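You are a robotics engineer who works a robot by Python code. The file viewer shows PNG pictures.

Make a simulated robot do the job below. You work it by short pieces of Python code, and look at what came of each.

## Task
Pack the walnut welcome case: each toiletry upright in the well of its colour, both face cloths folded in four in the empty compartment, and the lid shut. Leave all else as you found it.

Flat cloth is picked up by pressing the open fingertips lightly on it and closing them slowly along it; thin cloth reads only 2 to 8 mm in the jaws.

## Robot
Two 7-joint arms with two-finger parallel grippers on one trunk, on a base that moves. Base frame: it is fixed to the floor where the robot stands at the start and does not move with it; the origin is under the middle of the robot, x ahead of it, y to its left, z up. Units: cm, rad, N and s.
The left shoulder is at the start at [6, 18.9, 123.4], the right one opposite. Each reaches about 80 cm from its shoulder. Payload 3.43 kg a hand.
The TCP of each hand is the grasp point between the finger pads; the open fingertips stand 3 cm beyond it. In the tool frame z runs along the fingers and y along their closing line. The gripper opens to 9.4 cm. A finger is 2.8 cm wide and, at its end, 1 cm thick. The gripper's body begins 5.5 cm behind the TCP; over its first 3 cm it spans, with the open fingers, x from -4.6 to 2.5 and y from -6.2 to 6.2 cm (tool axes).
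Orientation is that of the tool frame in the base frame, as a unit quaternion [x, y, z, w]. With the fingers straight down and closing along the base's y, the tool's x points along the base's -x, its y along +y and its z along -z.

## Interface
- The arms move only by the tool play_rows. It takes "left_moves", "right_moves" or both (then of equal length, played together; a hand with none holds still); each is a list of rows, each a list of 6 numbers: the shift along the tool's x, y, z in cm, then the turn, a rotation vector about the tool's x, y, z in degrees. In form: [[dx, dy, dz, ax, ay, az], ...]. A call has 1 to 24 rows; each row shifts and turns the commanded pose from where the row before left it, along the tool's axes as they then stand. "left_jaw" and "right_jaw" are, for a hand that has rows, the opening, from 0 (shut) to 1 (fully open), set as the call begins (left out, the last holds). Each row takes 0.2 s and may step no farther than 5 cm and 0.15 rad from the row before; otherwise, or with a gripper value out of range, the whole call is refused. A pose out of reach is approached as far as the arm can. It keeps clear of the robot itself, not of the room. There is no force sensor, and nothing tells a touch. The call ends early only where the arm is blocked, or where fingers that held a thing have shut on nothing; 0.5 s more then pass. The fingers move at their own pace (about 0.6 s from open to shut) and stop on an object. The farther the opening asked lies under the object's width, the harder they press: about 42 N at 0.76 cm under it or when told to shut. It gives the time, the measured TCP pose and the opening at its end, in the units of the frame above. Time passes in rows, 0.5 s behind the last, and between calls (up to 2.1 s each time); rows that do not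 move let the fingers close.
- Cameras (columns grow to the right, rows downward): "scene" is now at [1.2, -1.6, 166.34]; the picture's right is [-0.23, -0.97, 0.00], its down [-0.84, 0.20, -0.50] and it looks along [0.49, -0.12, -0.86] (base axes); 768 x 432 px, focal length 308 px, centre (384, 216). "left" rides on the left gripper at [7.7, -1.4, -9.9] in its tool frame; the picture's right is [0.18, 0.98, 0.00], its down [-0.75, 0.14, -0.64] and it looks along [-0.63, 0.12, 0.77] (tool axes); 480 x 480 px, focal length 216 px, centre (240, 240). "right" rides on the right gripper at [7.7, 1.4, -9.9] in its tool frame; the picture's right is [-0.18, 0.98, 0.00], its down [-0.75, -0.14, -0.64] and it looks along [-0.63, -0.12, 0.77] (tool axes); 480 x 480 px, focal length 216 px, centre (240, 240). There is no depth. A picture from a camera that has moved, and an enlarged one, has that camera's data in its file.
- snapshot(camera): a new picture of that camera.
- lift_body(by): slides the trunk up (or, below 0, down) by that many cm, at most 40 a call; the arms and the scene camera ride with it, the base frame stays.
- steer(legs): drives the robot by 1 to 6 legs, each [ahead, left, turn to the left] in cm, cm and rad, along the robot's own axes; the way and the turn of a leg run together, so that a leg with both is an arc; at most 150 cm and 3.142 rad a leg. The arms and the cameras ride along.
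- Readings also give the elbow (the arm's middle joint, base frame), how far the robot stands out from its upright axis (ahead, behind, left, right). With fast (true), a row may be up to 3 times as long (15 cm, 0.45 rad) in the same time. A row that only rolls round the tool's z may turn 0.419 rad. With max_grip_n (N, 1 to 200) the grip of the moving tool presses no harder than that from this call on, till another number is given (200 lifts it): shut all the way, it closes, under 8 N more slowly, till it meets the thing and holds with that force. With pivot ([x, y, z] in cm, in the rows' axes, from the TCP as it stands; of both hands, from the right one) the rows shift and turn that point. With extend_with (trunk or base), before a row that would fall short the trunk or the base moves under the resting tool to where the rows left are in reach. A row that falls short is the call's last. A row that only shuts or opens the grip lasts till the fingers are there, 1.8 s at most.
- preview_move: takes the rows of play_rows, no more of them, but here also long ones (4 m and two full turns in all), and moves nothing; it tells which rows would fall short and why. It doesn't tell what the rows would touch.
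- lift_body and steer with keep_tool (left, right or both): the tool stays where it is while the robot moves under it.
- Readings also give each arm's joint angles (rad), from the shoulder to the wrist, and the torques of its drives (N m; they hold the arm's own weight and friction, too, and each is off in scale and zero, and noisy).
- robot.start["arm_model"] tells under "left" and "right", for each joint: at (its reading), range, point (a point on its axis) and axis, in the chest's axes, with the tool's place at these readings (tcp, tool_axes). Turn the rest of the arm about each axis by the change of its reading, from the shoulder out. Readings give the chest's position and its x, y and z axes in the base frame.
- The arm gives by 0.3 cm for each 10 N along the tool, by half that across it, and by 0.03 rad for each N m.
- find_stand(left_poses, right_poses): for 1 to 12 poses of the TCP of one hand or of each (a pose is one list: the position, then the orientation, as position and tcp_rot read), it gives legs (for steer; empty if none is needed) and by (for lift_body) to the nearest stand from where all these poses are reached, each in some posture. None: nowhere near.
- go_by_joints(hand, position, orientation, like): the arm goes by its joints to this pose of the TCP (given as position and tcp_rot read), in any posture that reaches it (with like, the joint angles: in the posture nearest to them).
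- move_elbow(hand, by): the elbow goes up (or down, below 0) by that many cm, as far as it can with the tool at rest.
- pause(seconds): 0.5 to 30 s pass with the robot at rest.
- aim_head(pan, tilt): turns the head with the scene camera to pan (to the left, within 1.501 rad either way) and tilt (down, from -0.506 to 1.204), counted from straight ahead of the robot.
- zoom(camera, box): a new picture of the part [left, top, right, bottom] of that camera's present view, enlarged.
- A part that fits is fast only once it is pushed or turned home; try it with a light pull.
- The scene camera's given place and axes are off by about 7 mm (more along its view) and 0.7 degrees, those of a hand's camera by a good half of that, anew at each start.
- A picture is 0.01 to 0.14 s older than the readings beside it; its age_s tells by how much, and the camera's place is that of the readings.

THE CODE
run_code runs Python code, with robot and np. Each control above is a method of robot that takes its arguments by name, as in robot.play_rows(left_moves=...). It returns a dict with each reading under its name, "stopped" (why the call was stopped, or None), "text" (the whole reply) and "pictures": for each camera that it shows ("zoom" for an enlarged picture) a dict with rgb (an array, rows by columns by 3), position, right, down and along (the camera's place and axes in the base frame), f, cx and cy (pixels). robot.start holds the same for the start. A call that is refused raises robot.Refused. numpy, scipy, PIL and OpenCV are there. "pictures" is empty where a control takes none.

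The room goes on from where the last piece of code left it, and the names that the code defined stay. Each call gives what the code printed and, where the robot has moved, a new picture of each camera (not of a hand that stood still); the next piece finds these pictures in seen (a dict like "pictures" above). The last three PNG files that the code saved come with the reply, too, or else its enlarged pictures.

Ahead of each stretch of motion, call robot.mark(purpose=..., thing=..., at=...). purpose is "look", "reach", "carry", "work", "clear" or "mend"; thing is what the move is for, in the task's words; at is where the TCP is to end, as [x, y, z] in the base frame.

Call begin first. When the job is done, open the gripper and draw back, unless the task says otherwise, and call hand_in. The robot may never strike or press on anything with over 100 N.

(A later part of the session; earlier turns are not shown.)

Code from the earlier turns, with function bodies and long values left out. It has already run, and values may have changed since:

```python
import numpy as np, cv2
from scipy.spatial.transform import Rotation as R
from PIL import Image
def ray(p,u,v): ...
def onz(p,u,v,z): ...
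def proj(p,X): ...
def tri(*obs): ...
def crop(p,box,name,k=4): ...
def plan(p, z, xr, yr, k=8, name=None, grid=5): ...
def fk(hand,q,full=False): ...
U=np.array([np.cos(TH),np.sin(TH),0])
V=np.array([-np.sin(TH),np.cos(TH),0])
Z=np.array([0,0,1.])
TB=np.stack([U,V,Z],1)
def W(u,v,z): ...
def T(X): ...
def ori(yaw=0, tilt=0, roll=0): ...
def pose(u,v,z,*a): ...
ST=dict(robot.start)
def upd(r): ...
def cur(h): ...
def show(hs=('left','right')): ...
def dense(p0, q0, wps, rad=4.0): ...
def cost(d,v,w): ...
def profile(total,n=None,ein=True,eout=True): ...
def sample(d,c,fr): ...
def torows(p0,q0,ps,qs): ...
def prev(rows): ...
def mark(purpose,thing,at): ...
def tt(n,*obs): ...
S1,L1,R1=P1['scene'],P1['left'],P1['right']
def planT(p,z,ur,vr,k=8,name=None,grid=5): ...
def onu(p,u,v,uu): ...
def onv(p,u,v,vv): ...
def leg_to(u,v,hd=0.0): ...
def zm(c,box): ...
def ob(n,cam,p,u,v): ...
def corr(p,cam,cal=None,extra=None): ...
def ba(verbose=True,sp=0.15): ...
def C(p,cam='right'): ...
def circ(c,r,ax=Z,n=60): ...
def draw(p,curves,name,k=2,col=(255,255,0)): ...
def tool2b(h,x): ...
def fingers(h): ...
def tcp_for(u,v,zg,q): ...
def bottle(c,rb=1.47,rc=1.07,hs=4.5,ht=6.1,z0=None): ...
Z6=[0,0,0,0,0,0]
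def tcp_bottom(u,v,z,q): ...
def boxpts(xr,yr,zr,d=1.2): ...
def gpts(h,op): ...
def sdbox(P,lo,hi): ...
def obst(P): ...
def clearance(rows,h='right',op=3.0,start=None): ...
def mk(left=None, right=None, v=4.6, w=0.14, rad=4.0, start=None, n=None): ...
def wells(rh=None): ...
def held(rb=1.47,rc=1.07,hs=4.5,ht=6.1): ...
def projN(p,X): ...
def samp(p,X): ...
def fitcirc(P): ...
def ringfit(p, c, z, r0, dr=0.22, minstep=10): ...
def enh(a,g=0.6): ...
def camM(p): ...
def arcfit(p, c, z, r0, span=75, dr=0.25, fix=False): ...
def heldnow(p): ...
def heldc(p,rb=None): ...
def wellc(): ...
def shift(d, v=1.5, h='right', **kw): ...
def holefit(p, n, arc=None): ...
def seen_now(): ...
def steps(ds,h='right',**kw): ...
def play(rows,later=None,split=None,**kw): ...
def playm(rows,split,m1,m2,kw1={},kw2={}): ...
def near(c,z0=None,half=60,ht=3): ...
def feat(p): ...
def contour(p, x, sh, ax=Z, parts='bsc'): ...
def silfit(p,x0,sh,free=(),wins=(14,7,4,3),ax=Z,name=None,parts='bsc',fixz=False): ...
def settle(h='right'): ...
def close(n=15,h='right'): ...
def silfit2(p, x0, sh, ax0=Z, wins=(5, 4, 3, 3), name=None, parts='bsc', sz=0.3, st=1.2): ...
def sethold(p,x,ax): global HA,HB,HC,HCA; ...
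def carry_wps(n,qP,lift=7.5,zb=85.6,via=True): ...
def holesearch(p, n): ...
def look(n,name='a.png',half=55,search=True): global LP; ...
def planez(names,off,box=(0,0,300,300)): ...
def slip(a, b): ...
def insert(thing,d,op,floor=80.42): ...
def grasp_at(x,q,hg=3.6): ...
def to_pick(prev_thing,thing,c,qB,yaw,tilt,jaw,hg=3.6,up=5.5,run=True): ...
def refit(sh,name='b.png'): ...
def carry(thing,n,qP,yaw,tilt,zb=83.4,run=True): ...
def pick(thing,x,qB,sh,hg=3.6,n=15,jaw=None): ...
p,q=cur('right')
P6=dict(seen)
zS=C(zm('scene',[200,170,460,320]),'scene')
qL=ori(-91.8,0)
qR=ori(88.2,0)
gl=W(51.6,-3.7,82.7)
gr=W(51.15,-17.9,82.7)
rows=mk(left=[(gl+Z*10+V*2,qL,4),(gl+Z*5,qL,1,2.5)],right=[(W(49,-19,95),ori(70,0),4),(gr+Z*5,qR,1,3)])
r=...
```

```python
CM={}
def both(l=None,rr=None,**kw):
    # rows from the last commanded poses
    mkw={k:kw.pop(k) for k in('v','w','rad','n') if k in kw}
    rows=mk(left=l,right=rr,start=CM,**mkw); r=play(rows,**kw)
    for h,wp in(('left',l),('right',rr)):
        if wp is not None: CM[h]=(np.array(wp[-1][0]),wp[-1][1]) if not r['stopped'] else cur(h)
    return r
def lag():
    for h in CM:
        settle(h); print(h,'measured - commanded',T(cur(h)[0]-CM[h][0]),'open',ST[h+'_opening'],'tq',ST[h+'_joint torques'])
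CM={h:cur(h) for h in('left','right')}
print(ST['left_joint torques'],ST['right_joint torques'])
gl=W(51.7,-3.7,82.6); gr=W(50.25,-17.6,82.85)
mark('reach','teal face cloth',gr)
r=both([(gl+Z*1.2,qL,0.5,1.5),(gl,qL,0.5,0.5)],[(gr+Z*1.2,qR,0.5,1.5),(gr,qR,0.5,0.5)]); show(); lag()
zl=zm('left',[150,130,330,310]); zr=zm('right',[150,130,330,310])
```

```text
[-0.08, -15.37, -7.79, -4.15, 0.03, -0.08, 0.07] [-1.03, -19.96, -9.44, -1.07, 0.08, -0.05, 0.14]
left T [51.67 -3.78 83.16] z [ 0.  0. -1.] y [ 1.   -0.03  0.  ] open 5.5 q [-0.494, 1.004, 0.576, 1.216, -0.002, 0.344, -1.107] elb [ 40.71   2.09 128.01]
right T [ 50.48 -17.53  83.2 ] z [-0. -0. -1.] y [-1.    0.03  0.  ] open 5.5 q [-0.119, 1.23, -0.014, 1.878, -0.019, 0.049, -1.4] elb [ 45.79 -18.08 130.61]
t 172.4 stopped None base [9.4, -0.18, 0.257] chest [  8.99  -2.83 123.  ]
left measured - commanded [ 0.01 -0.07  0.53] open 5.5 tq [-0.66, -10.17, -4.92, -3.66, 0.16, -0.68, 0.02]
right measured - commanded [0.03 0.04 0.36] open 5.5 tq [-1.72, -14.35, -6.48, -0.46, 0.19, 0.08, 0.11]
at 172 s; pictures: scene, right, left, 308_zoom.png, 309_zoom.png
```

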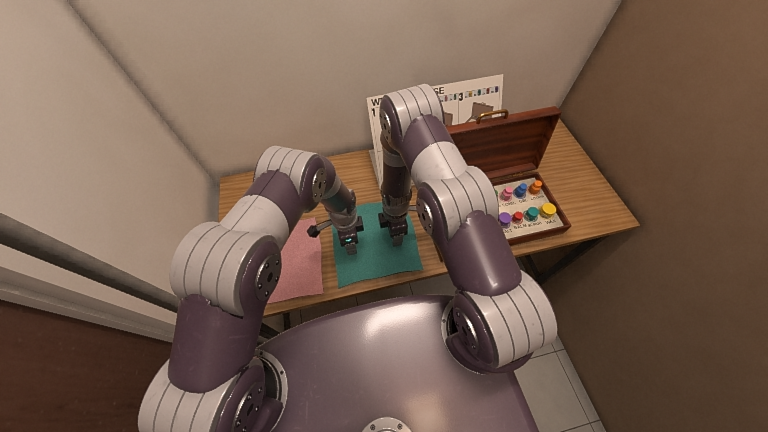

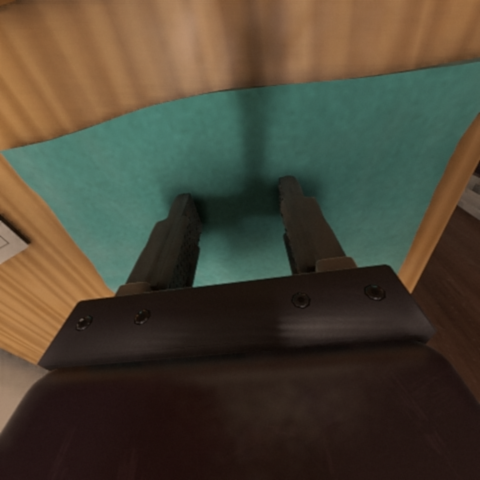

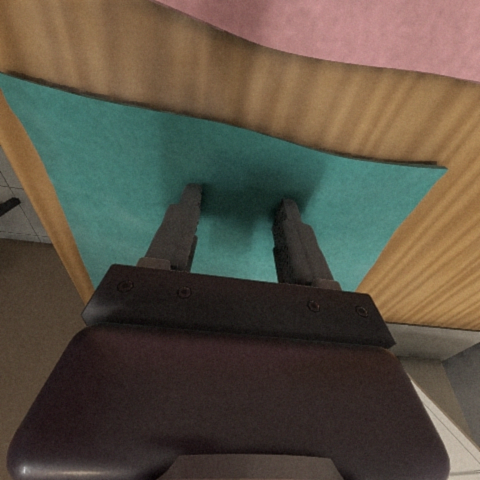

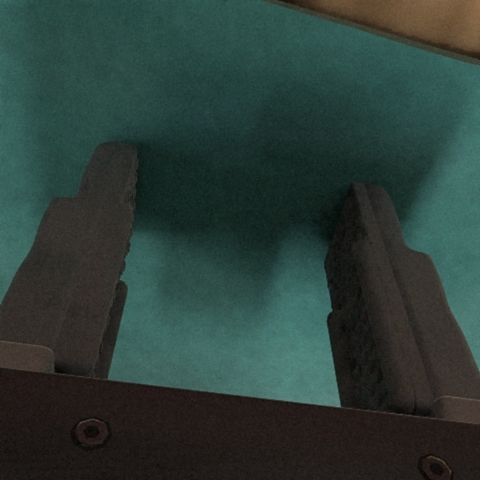

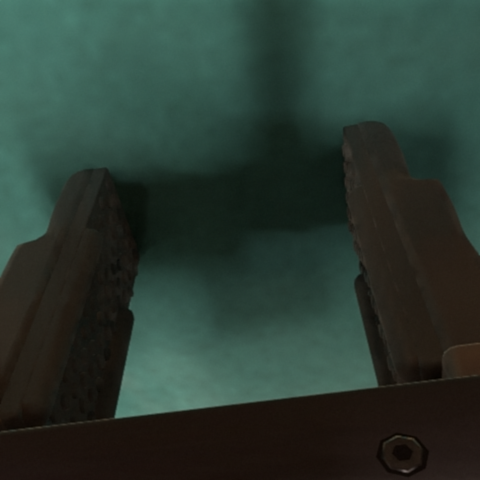

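```python
mark('work','teal face cloth',gr)
r=upd(robot.play_rows(left_moves=[[0,0,-0.25,0,0,0]]+[Z6]*6,right_moves=[[0,0,-0.08,0,0,0]]+[Z6]*6,left_jaw=0,right_jaw=0,max_grip_n=25))
CM['left']=(gl+Z*0.25,qL); CM['right']=(gr+Z*0.08,qR); show(); lag()
zl=zm('left',[150,110,330,290]); zr=zm('right',[150,110,330,290]); zs=zm('scene',[310,185,440,300])
```

```text
left T [51.77 -3.82 83.18] z [ 0. -0. -1.] y [ 1.   -0.03  0.  ] open 0.78 q [-0.494, 1.0, 0.576, 1.22, 0.003, 0.342, -1.115] elb [ 40.73   2.19 128.01]
right T [ 50.52 -17.53  83.24] z [-0.  0. -1.] y [-1.    0.03  0.  ] open 0.59 q [-0.12, 1.227, -0.014, 1.881, 0.005, 0.047, -1.426] elb [ 45.78 -18.1  130.71]
t 174.5 stopped None base [9.4, -0.18, 0.257] chest [  9.1   -2.89 122.97]
left measured - commanded [ 0.1  -0.12  0.34] open 0.78 tq [0.68, -12.64, -5.37, -2.99, -0.04, -0.1, 0.08]
right measured - commanded [0.08 0.03 0.32] open 0.59 tq [-1.46, -16.27, -6.59, -0.22, 0.13, 0.05, 0.12]
at 174 s; pictures: scene, right, left, 314_zoom.png, 315_zoom.png, 316_zoom.png
```

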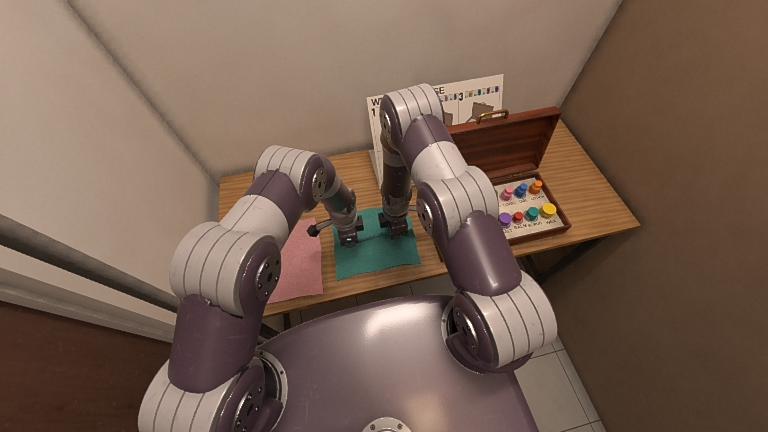

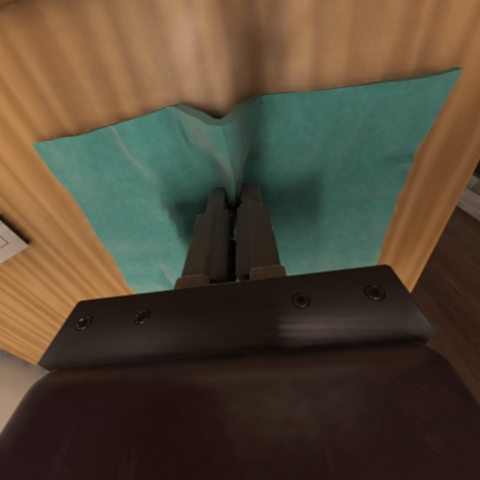

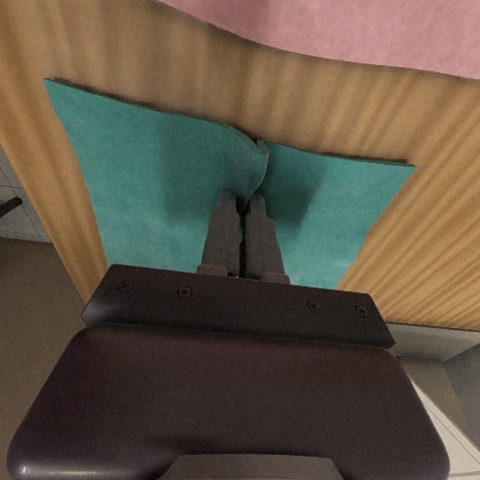

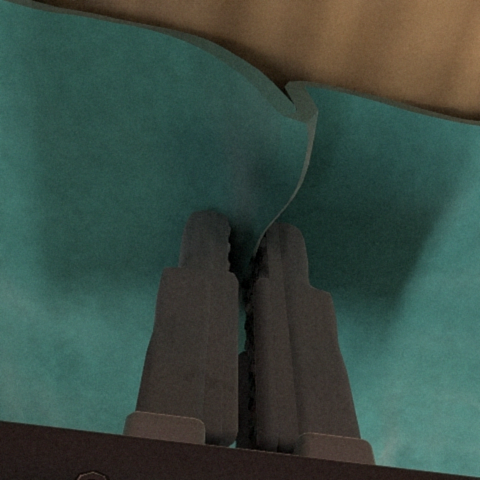

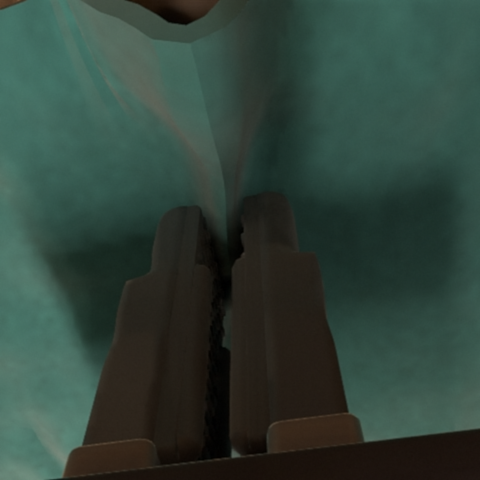

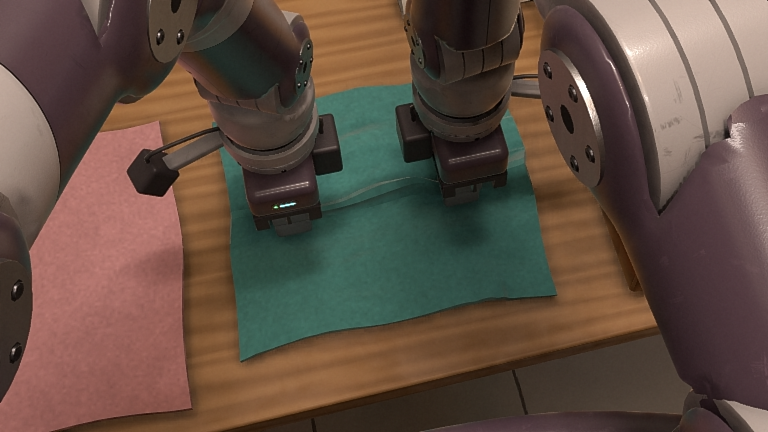

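```python
bl,br=W(51.7,-3.7,83.2),W(50.25,-17.6,83.2)
def dual(pts,tilts=None,**kw):
    # pts: (du,dv,h[,rad,speed]) of the fingertips from the pinch; tilts: lean of the fingers toward -u in degrees
    out={}
    for h,b,q in(('left',bl,qL),('right',br,qR)):
        wp=[]
        for i,a in enumerate(pts):
            t=0 if tilts is None else tilts[i]; qq=R.from_rotvec(np.radians(t)*V)*q
            tip=b-Z*3+TB@np.array(a[:3],float); wp.append((tip-qq.apply([0,0,3]),qq)+tuple(a[3:]))
        out[h]=wp
    return out
print((R.from_rotvec(np.radians(20)*V)*qL).apply([0,0,1])@TB)
o=dual([(0,0.3,9.5,3,2.0),(-9.5,2.0,13,1,2.2)])
r=prev(mk(left=o['left'],right=o['right'],start=CM))
mark('work','teal face cloth',o['right'][-1][0])
r=both(o['left'],o['right']); show()
zs=zm('scene',[300,180,440,310])
```

```text
[-0.34  0.   -0.94]
rows 11
every row is in reach
left T [42.26 -1.7  96.27] z [-0.01 -0.   -1.  ] y [ 1.   -0.03 -0.01] open 0.47 q [-0.574, 0.391, 0.7, 1.775, 0.024, 0.279, -1.054] elb [ 33.18   4.19 141.9 ]
right T [ 40.99 -15.55  96.18] z [-0.  0. -1.] y [-1.    0.03  0.  ] open 0.47 q [-0.236, 0.707, 0.075, 2.391, -0.014, -0.035, -1.292] elb [ 38.24 -16.16 143.89]
t 177.3 stopped None base [9.4, -0.19, 0.257] chest [  9.17  -2.86 122.96]
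at 177 s; pictures: scene, right, left, 320_zoom.png
```

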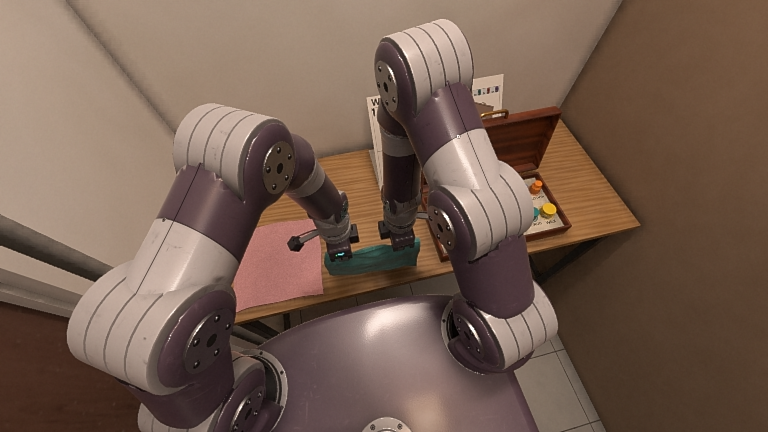

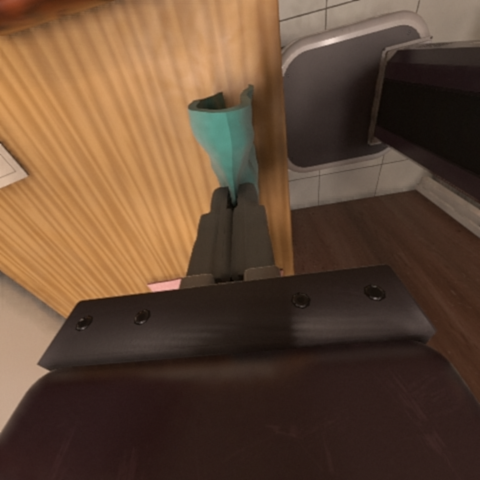

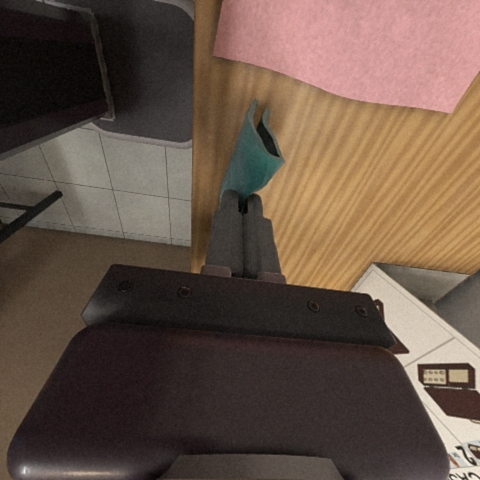

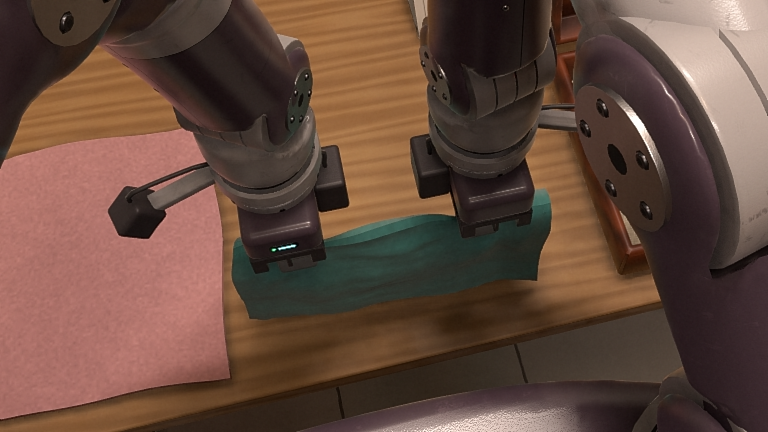

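```python
cs=C(zs,'scene')
tt('hem L',(cs,250,318),(C(seen['left'],'left'),255,101)); tt('hem R',(cs,537,280),(C(seen['right']),252,86))
o=dual([(-7.5,2,10.6,2,1.6),(-3.5,2,8.8,3,1.8),(0.8,2,6.2,3,1.8),(4.2,2,3.4,2,1.6),(6.3,2,1.3,1,1.2)],[2,7,14,21,25])
rows=mk(left=o['left'],right=o['right'],start=CM); r=prev(rows); b=clearance(rows,op=5.5,start=CM['right'])
```

```text
hem L [42.6   3.63 82.03] [0.26, 0.26]
hem R [ 38.68 -20.39  84.18] [0.1, 0.1]
rows 15
left hand would fall short: row 11, 12, 13, 14, 15 (row 11: joint 6 at its end (1 is at the shoulder); short by 0.7 cm and 0.017 rad; no clear posture reaches the last pose from here; it does with the base 10.0 cm ahead and 0.0 to the left; it does with the tool turned by [0.052, -0.262, 0.0] rad about the base axes; with extend_with the robot looks for a place from which the rows are in reach)
right hand would fall short: row 13, 14, 15 (row 13: joint 6 at its end (1 is at the shoulder); short by 0.6 cm and 0.017 rad; no clear posture reaches the last pose from here; it does with the base 10.0 cm ahead and 0.0 to the left; it does with the tool turned by [0.052, -0.262, 0.0] rad about the base axes; with extend_with the robot looks for a place from which the rows are in reach)
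{'lid': (2.8, 'cam', 14), 'card': (5.3, 'body', 14), 'case': (7.8, 'cam', 14), 'walls': (15.4, 'wrist', 14)}
at 179 s; pictures: scene
```

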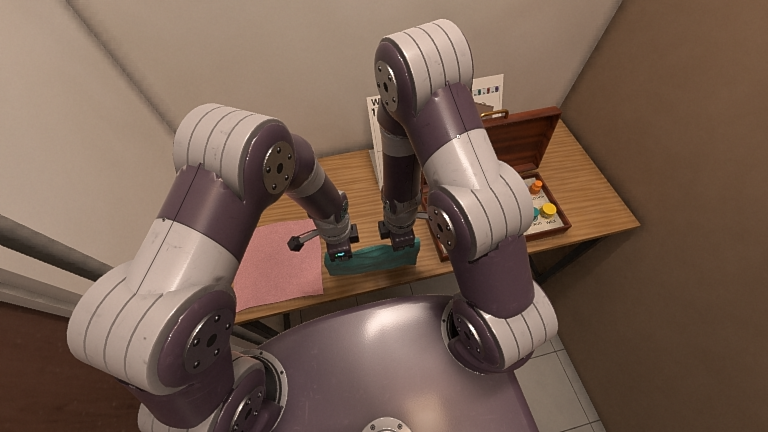

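```python
o=dual([(-7.8,2,10.4,2,1.6),(-3.8,2,8.5,3,1.8),(0.3,2,6.0,3,1.8),(3.6,2,3.4,2,1.6),(5.6,2,1.2,1,1.2)],[0,2,5,8,9])
rows=mk(left=o['left'],right=o['right'],start=CM); r=prev(rows); b=clearance(rows,op=5.5,start=CM['right'])
if 'every row' in r['text']:
    mark('work','teal face cloth',o['right'][-1][0]); r=both(o['left'],o['right']); show()
    zs=zm('scene',[300,170,440,300])
```

```text
rows 14
every row is in reach
{'lid': (3.8, 'cam', 13), 'card': (8.4, 'fing', 13), 'case': (8.3, 'cam', 13), 'walls': (23.2, 'wrist', 13)}
left T [57.77 -1.76 84.33] z [-0.16 -0.   -0.99] y [ 0.99 -0.03 -0.16] open 0.47 q [-0.368, 1.211, 0.374, 0.946, 0.086, 0.757, -1.302] elb [ 43.63   4.94 124.9 ]
right T [ 56.51 -15.51  84.42] z [-0.15  0.   -0.99] y [-0.99  0.03  0.15] open 0.47 q [-0.138, 1.328, -0.082, 1.511, 0.051, 0.536, -1.45] elb [ 46.29 -17.38 128.6 ]
t 182.0 stopped None base [9.4, -0.19, 0.257] chest [  9.28  -2.88 122.98]
at 182 s; pictures: scene, right, left, 326_zoom.png
```

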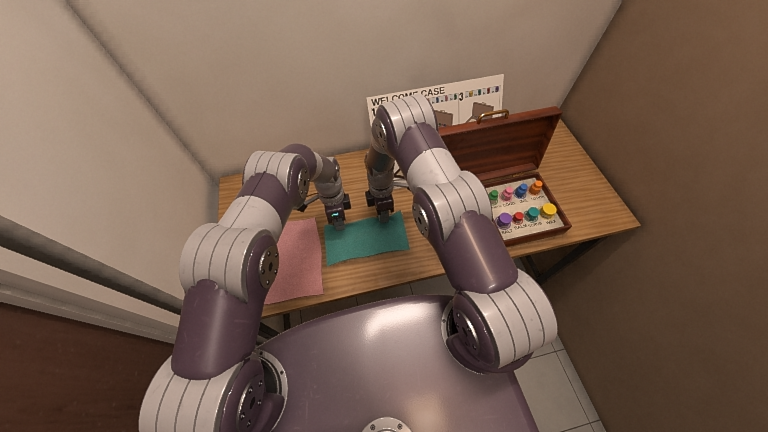

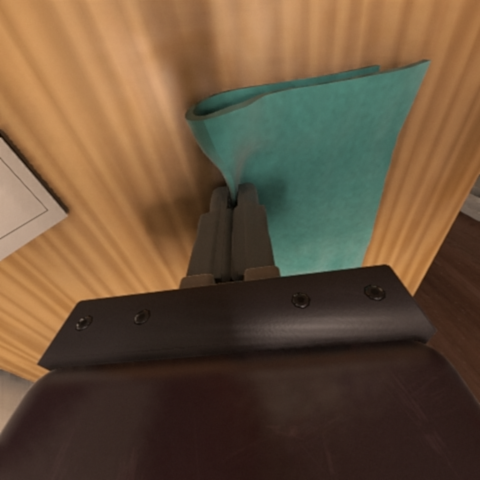

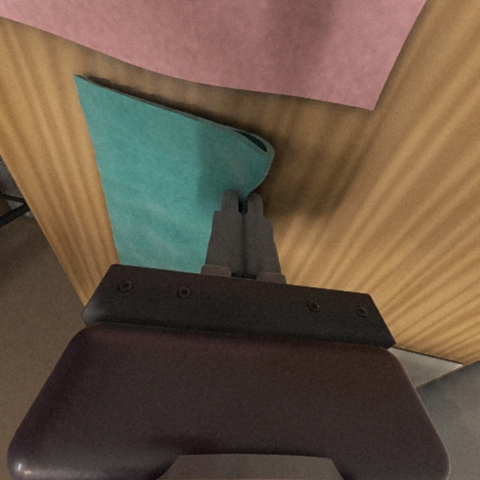

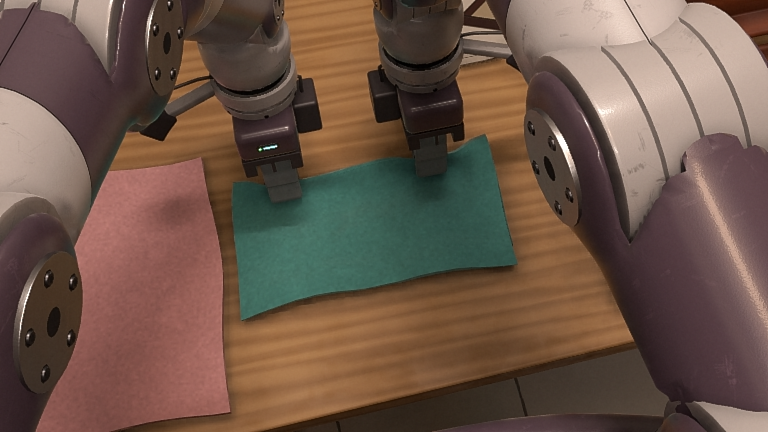

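```python
o=dual([(6.6,2,1.4,0.5,0.6),(7.4,2,2.2,0.5,0.8),(7.6,2,6,1,2)],[9,9,8])
mark('clear','teal face cloth',o['right'][-1][0])
r=both(o['left'],o['right'],left_jaw=0.585,right_jaw=0.585)
if not r['stopped']:
    mark('reach','teal face cloth',W(52,-8.5,90))
    r=both([(W(55,10,96),ori(-91,0),5),(W(52,23,95),ori(-91,0))],[(W(53,-13.5,94),ori(60,-2),3),(W(51.5,-9,91),ori(-1,0))],right_jaw=0.72); show()
    zs=C(zm('scene',[300,180,440,300]),'scene'); pr=C(settle())
    a=planT(zs,80.4,(38,68),(-26,10),14,None,5); b=planT(pr,80.4,(38,68),(-26,10),14,None,5)
    Image.fromarray(np.hstack([a,b])).save('a.png')
```

```text
left T [52.11 22.96 94.95] z [-0.   -0.01 -1.  ] y [ 1.   -0.02 -0.  ] open 5.54 q [0.187, 0.541, 0.644, 1.571, 0.009, 0.387, -1.785] elb [ 38.77  20.51 139.38]
right T [51.7  -8.9  91.07] z [-0. -0. -1.] y [ 0.02  1.   -0.  ] open 6.75 q [-0.339, 0.984, 0.044, 1.859, -0.005, 0.255, 0.358] elb [ 41.93 -12.28 137.01]
t 188.2 stopped None base [9.4, -0.18, 0.257] chest [  9.23  -2.75 122.95]
at 188 s; pictures: scene, right, left, a.png
```

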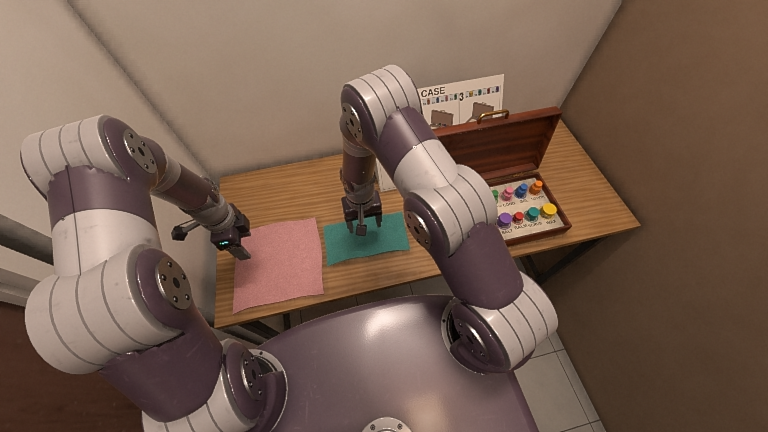

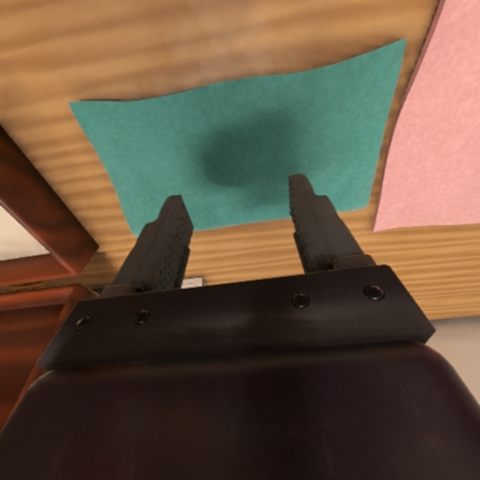

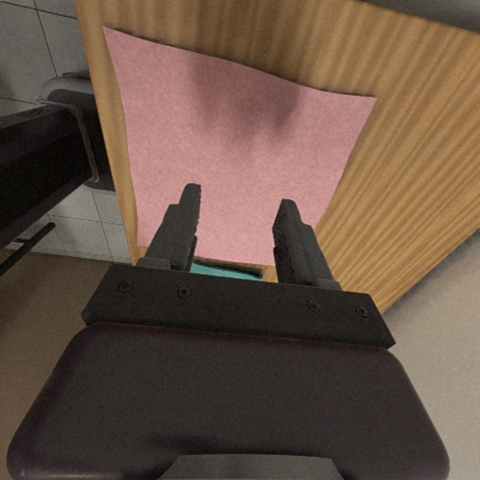

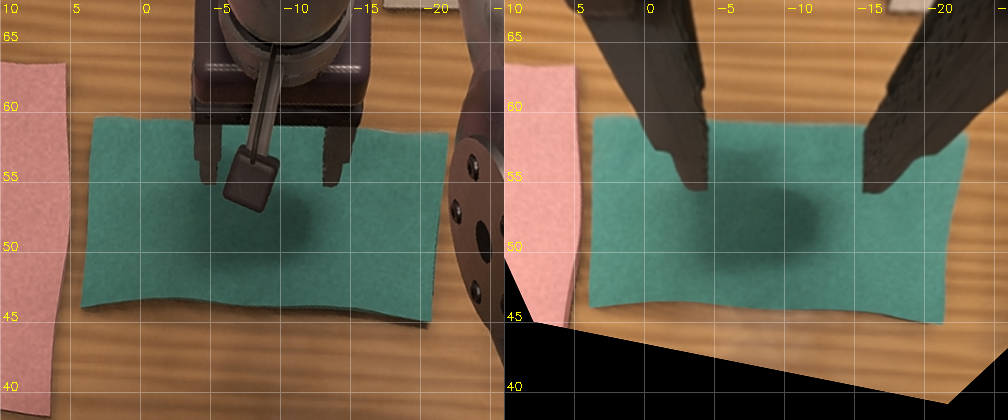

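```python
q2=ori(-3,0); g2=W(52.5,-8.0,83.25); CM['right']=cur('right')
mark('reach','teal face cloth',g2)
r=both(None,[(g2+Z*1.4,q2,0.5,1.8),(g2,q2,0.5,0.5)]); show(['right']); lag()
```

```text
right T [52.54 -8.03 83.47] z [ 0.  0. -1.] y [0.06 1.   0.  ] open 6.75 q [-0.349, 1.208, 0.072, 1.663, 0.021, 0.195, 0.382] elb [ 44.11 -11.12 129.89]
t 190.3 stopped None base [9.4, -0.19, 0.257] chest [  9.14  -2.72 122.99]
left measured - commanded [ 0.06 -0.04 -0.03] open 5.54 tq [-0.48, -12.75, -8.12, -4.5, 0.01, -0.04, 0.07]
right measured - commanded [0.01 0.   0.24] open 6.75 tq [-1.11, -16.7, -7.92, -1.26, 0.07, -0.15, 0.2]
at 190 s; pictures: scene, right
```

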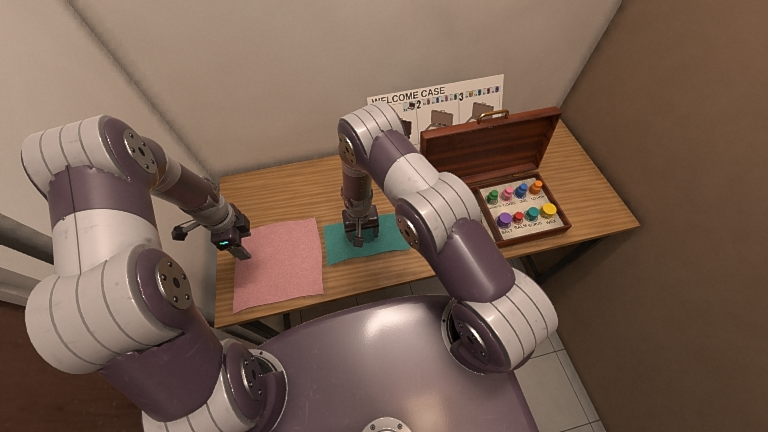

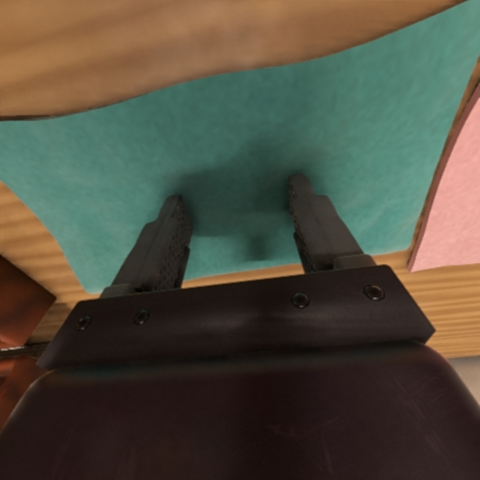

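```python
mark('work','teal face cloth',g2)
r=upd(robot.play_rows(right_moves=[[0,0,0.1,0,0,0]]+[Z6]*7,right_jaw=0,max_grip_n=25)); CM['right']=(g2-Z*0.1,q2); show(['right']); lag()
zr=zm('right',[110,20,370,280]); zs=zm('scene',[305,185,425,285])
```

```text
right T [52.61 -7.94 83.48] z [ 0.    0.01 -1.  ] y [0.06 1.   0.01] open 1.29 q [-0.349, 1.208, 0.072, 1.662, 0.03, 0.197, 0.375] elb [ 44.11 -11.12 129.89]
t 194.2 stopped None base [9.4, -0.19, 0.257] chest [  9.16  -2.7  122.98]
left measured - commanded [ 0.08 -0.02 -0.02] open 5.54 tq [-0.25, -13.36, -7.74, -4.38, 0.01, -0.08, 0.03]
right measured - commanded [0.1  0.09 0.35] open 1.29 tq [-0.94, -15.48, -6.41, -0.48, 0.01, 0.18, 0.09]
at 194 s; pictures: scene, right, 340_zoom.png, 341_zoom.png
```

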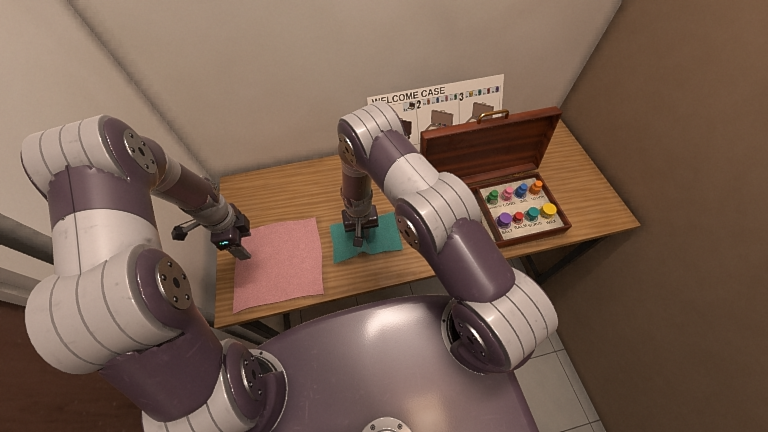

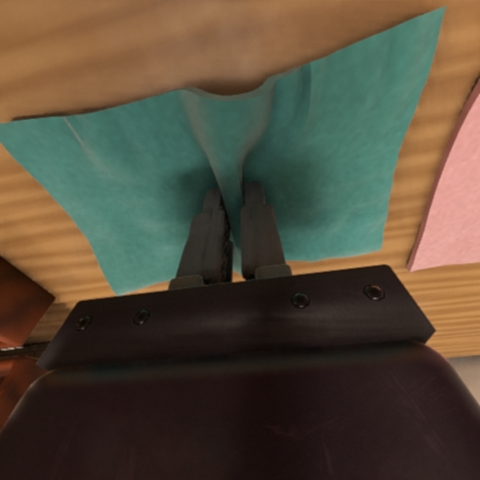

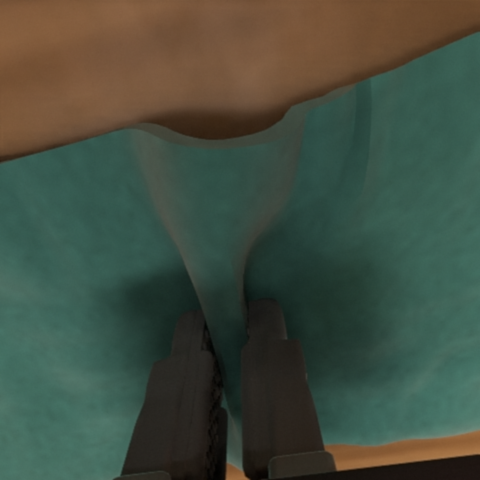

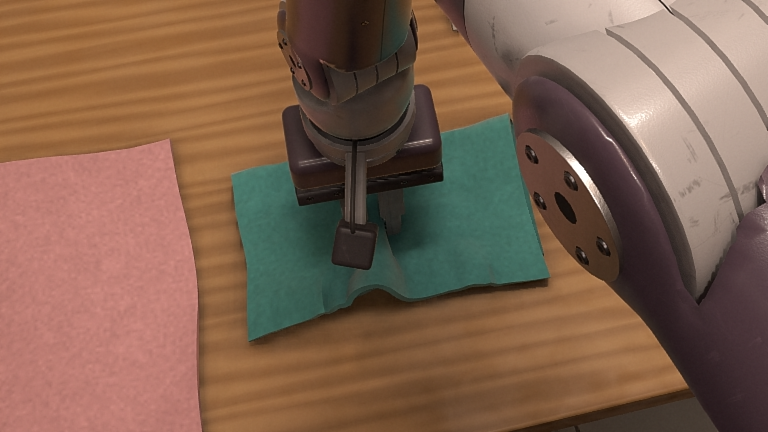

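```python
q3=ori(-1,0)
wp=[(W(52.5,-8.2,93),q2,3,2.0),(W(48.9,-22,96.5),q3,1,2.5)]
rows=mk(right=wp,start=CM); b=clearance(rows,op=1.3,start=CM['right'])
mark('carry','teal face cloth',W(48.9,-41,85))
r=both(None,wp); show(['right']); pr=C(settle())
zs=C(zm('scene',[370,170,520,290]),'scene'); zr=C(zm('right',[110,60,350,300]))
draw(pr,[np.array([W(39.8,-29.8,84.5),W(58.3,-29.8,84.5),W(58.3,-46.7,84.5),W(39.8,-46.7,84.5),W(39.8,-29.8,84.5)])],'a.png')
Image.fromarray(zs['rgb']).save('b.png'); Image.fromarray(zr['rgb']).save('c.png')
```

```text
{'lid': (8.8, 'body', 9), 'card': (15.0, 'body', 0), 'case': (10.3, 'fing', 11), 'walls': (30.6, 'body', 3)}
right T [ 48.94 -22.13  96.34] z [ 0.    0.01 -1.  ] y [0.02 1.   0.01] open 1.21 q [0.016, 0.724, 0.131, 2.08, 0.035, 0.204, -0.035] elb [ 39.75 -22.17 142.7 ]
t 197.2 stopped None base [9.4, -0.18, 0.257] chest [  9.24  -2.8  122.97]
at 198 s; pictures: scene, right, a.png, b.png, c.png
```

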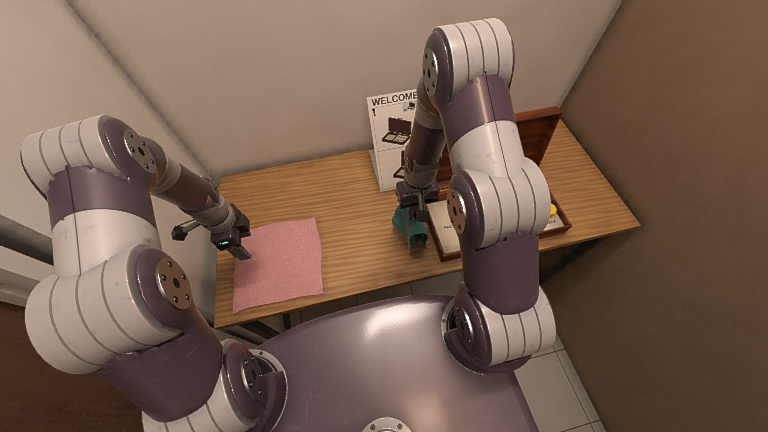

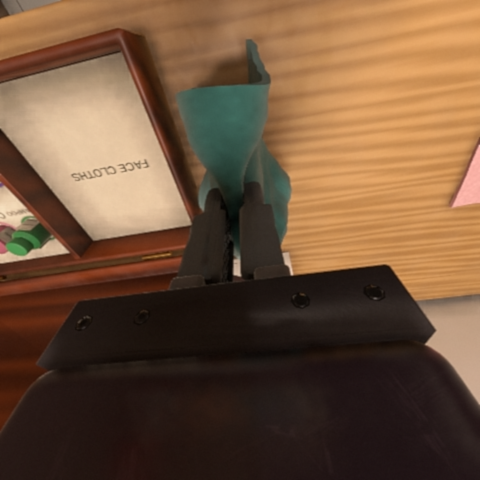

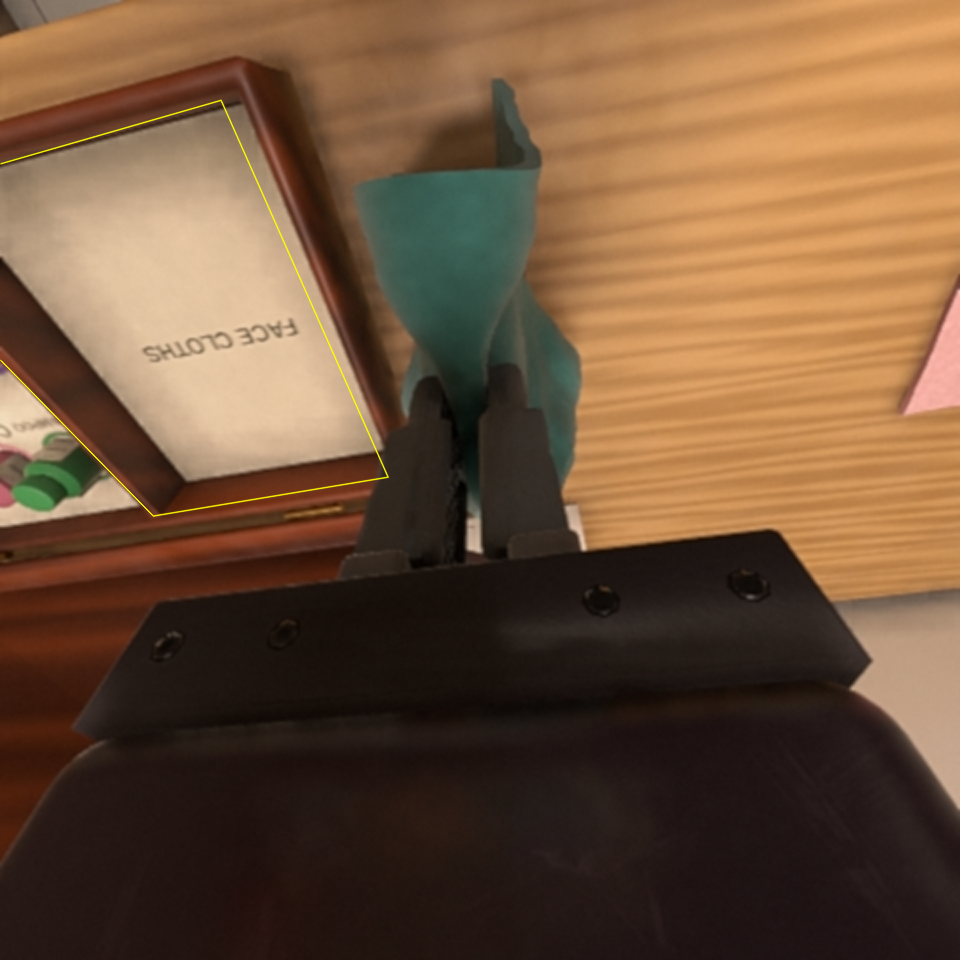

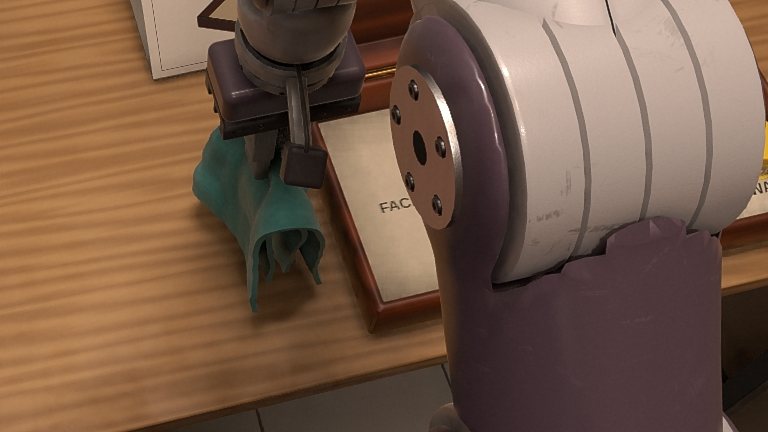

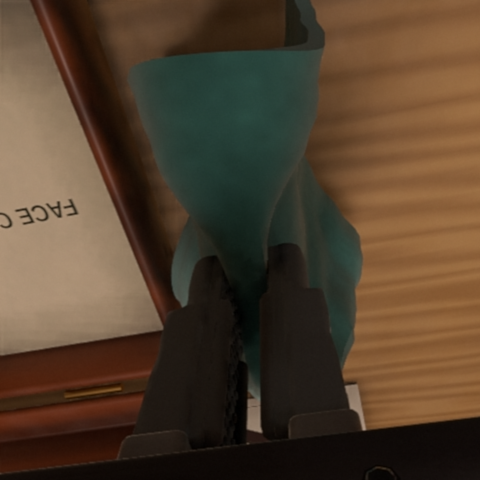

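```python
def tips(pts,q0,rolls,u=48.9):
    wp=[]
    for a,t in zip(pts,rolls):
        qq=R.from_rotvec(np.radians(t)*U)*q0; wp.append((W(u,a[0],a[1])-qq.apply([0,0,3]),qq)+tuple(a[2:]))
    return wp
print((R.from_rotvec(np.radians(10)*U)*q3).apply([0,0,1])@TB)
wp=tips([(-29,93.3,3,2.0),(-33.3,91,2,1.8),(-36.3,87.6,2,1.6),(-38.8,85.4,2,1.3),(-41.6,82.8,1,1.1)],q3,[0,3,7,10,12])
rows=mk(right=wp,start=CM); r=prev(rows); b=clearance(rows,op=1.3,start=CM['right'])
if 'every row' in r['text']:
    mark('carry','teal face cloth',wp[-1][0]); r=both(None,wp); show(['right']); settle(); lag()
    zr=zm('right',[100,0,420,320]); zs=zm('scene',[400,170,540,290])
```

```text
[ 0.    0.17 -0.98]
rows 17
every row is in reach
{'lid': (7.3, 'body', 16), 'card': (18.0, 'body', 16), 'case': (2.1, 'fing', 16), 'walls': (34.4, 'body', 16)}
right T [ 48.93 -42.28  85.49] z [ 0.    0.21 -0.98] y [0.02 0.98 0.21] open 1.21 q [0.634, 1.141, 0.157, 1.545, 0.405, 0.454, -0.995] elb [ 39.67 -39.94 130.5 ]
t 203.2 stopped None base [9.4, -0.18, 0.257] chest [  9.2   -2.88 122.98]
left measured - commanded [ 0.1  -0.16  0.01] open 5.54 tq [-0.26, -13.04, -7.75, -4.32, -0.01, -0.1, 0.03]
right measured - commanded [ 0.01 -0.02 -0.2 ] open 1.21 tq [-0.71, -21.4, -10.42, -1.93, -0.01, 0.04, 0.17]
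at 203 s; pictures: scene, right, 353_zoom.png, 354_zoom.png
```

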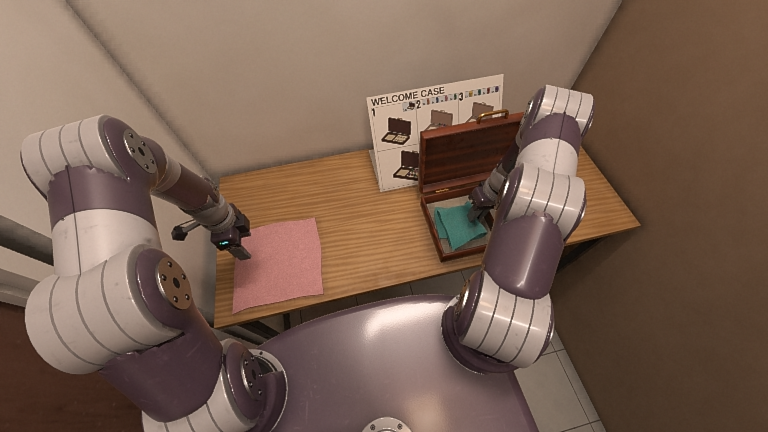

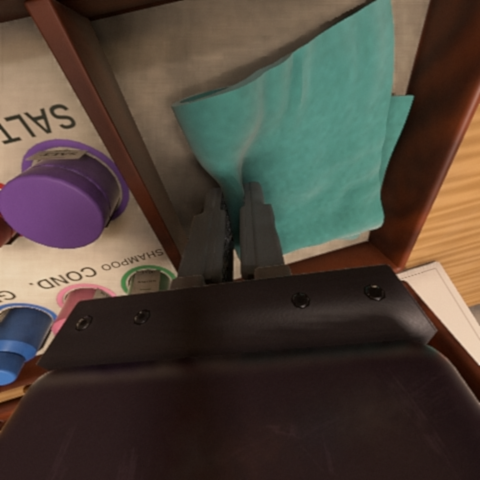

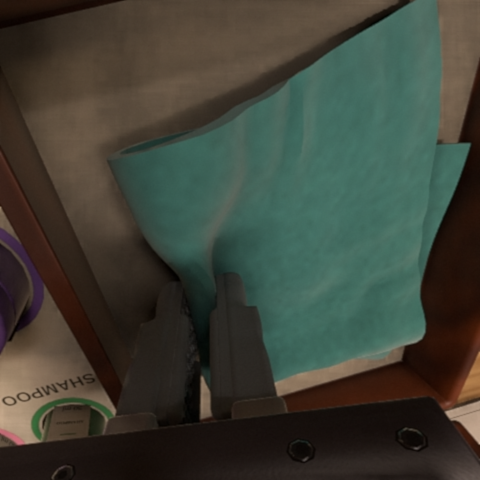

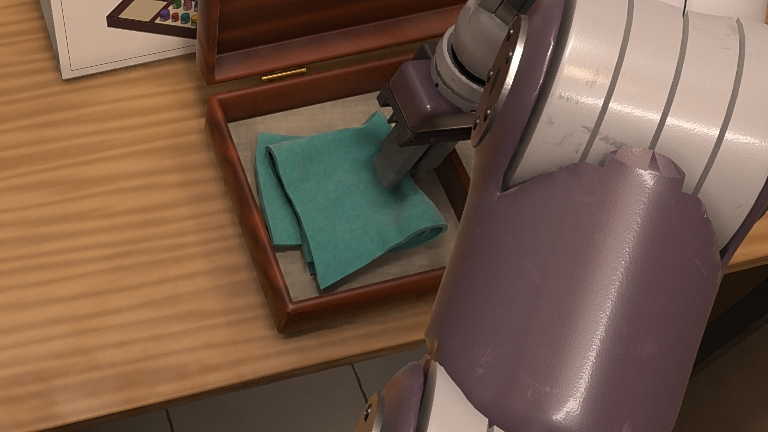

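```python
zs=C(zm('scene',[420,190,505,265]),'scene'); pr=C(settle())
a=planT(zs,81.3,(37,61),(-49,-27),26,None,5); b=planT(pr,81.3,(37,61),(-49,-27),26,None,5)
Image.fromarray(enh(np.hstack([a,b]),0.8)).save('a.png'); Image.fromarray(cv2.resize(enh(zs['rgb'],0.75),None,fx=1.6,fy=1.6,interpolation=cv2.INTER_CUBIC)).save('b.png')
```

```text
at 203 s; pictures: a.png, b.png
```

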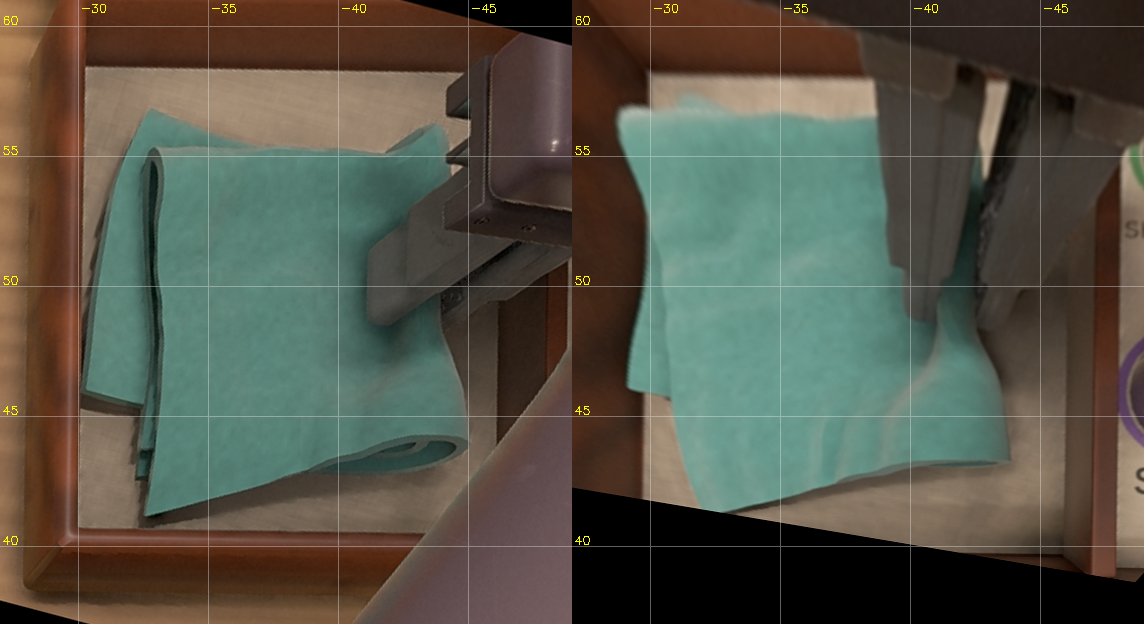

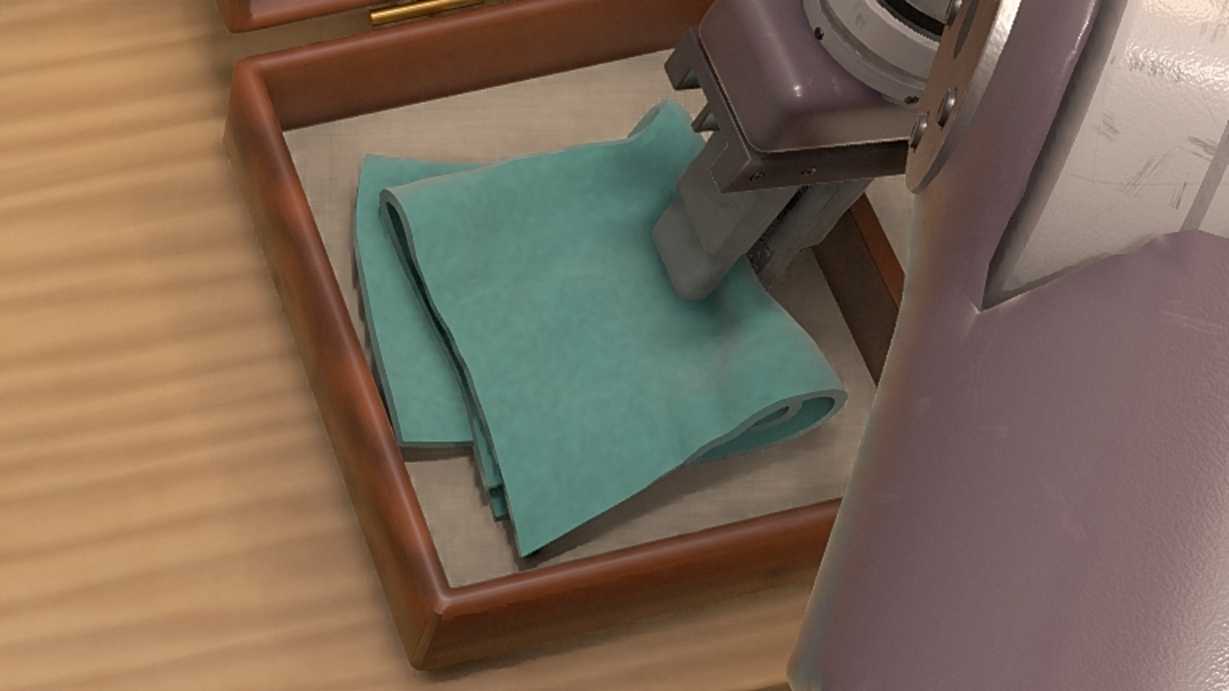

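```python
wp=tips([(-42.0,83.3,0.5,0.5),(-42.2,84.6,0.5,0.7),(-42.2,89,2,1.8),(-38,94,1,2.5)],q3,[12,12,8,0])
rows=mk(right=wp,start=CM); b=clearance(rows,op=4.2,start=CM['right'])
mark('clear','teal face cloth',wp[-1][0]); r=both(None,wp,right_jaw=0.45); show(['right'])
pr=C(settle()); zr=C(zm('right',[110,40,370,300]))
a=planT(zr,81.3,(37,61),(-49,-27),26,'a.png',5); Image.fromarray(cv2.resize(enh(zr['rgb'],0.75),None,fx=2,fy=2,interpolation=cv2.INTER_CUBIC)).save('b.png')
```

```text
{'lid': (7.4, 'body', 0), 'card': (18.0, 'body', 0), 'case': (0.4, 'fing', 1), 'walls': (34.4, 'body', 9)}
right T [ 48.93 -38.06  96.78] z [ 0.    0.01 -1.  ] y [0.02 1.   0.01] open 4.21 q [0.452, 0.742, 0.164, 1.902, 0.021, 0.333, -0.454] elb [ 37.75 -32.79 141.81]
t 206.3 stopped None base [9.4, -0.19, 0.257] chest [  9.21  -2.87 122.97]
at 206 s; pictures: scene, right, a.png, b.png
```

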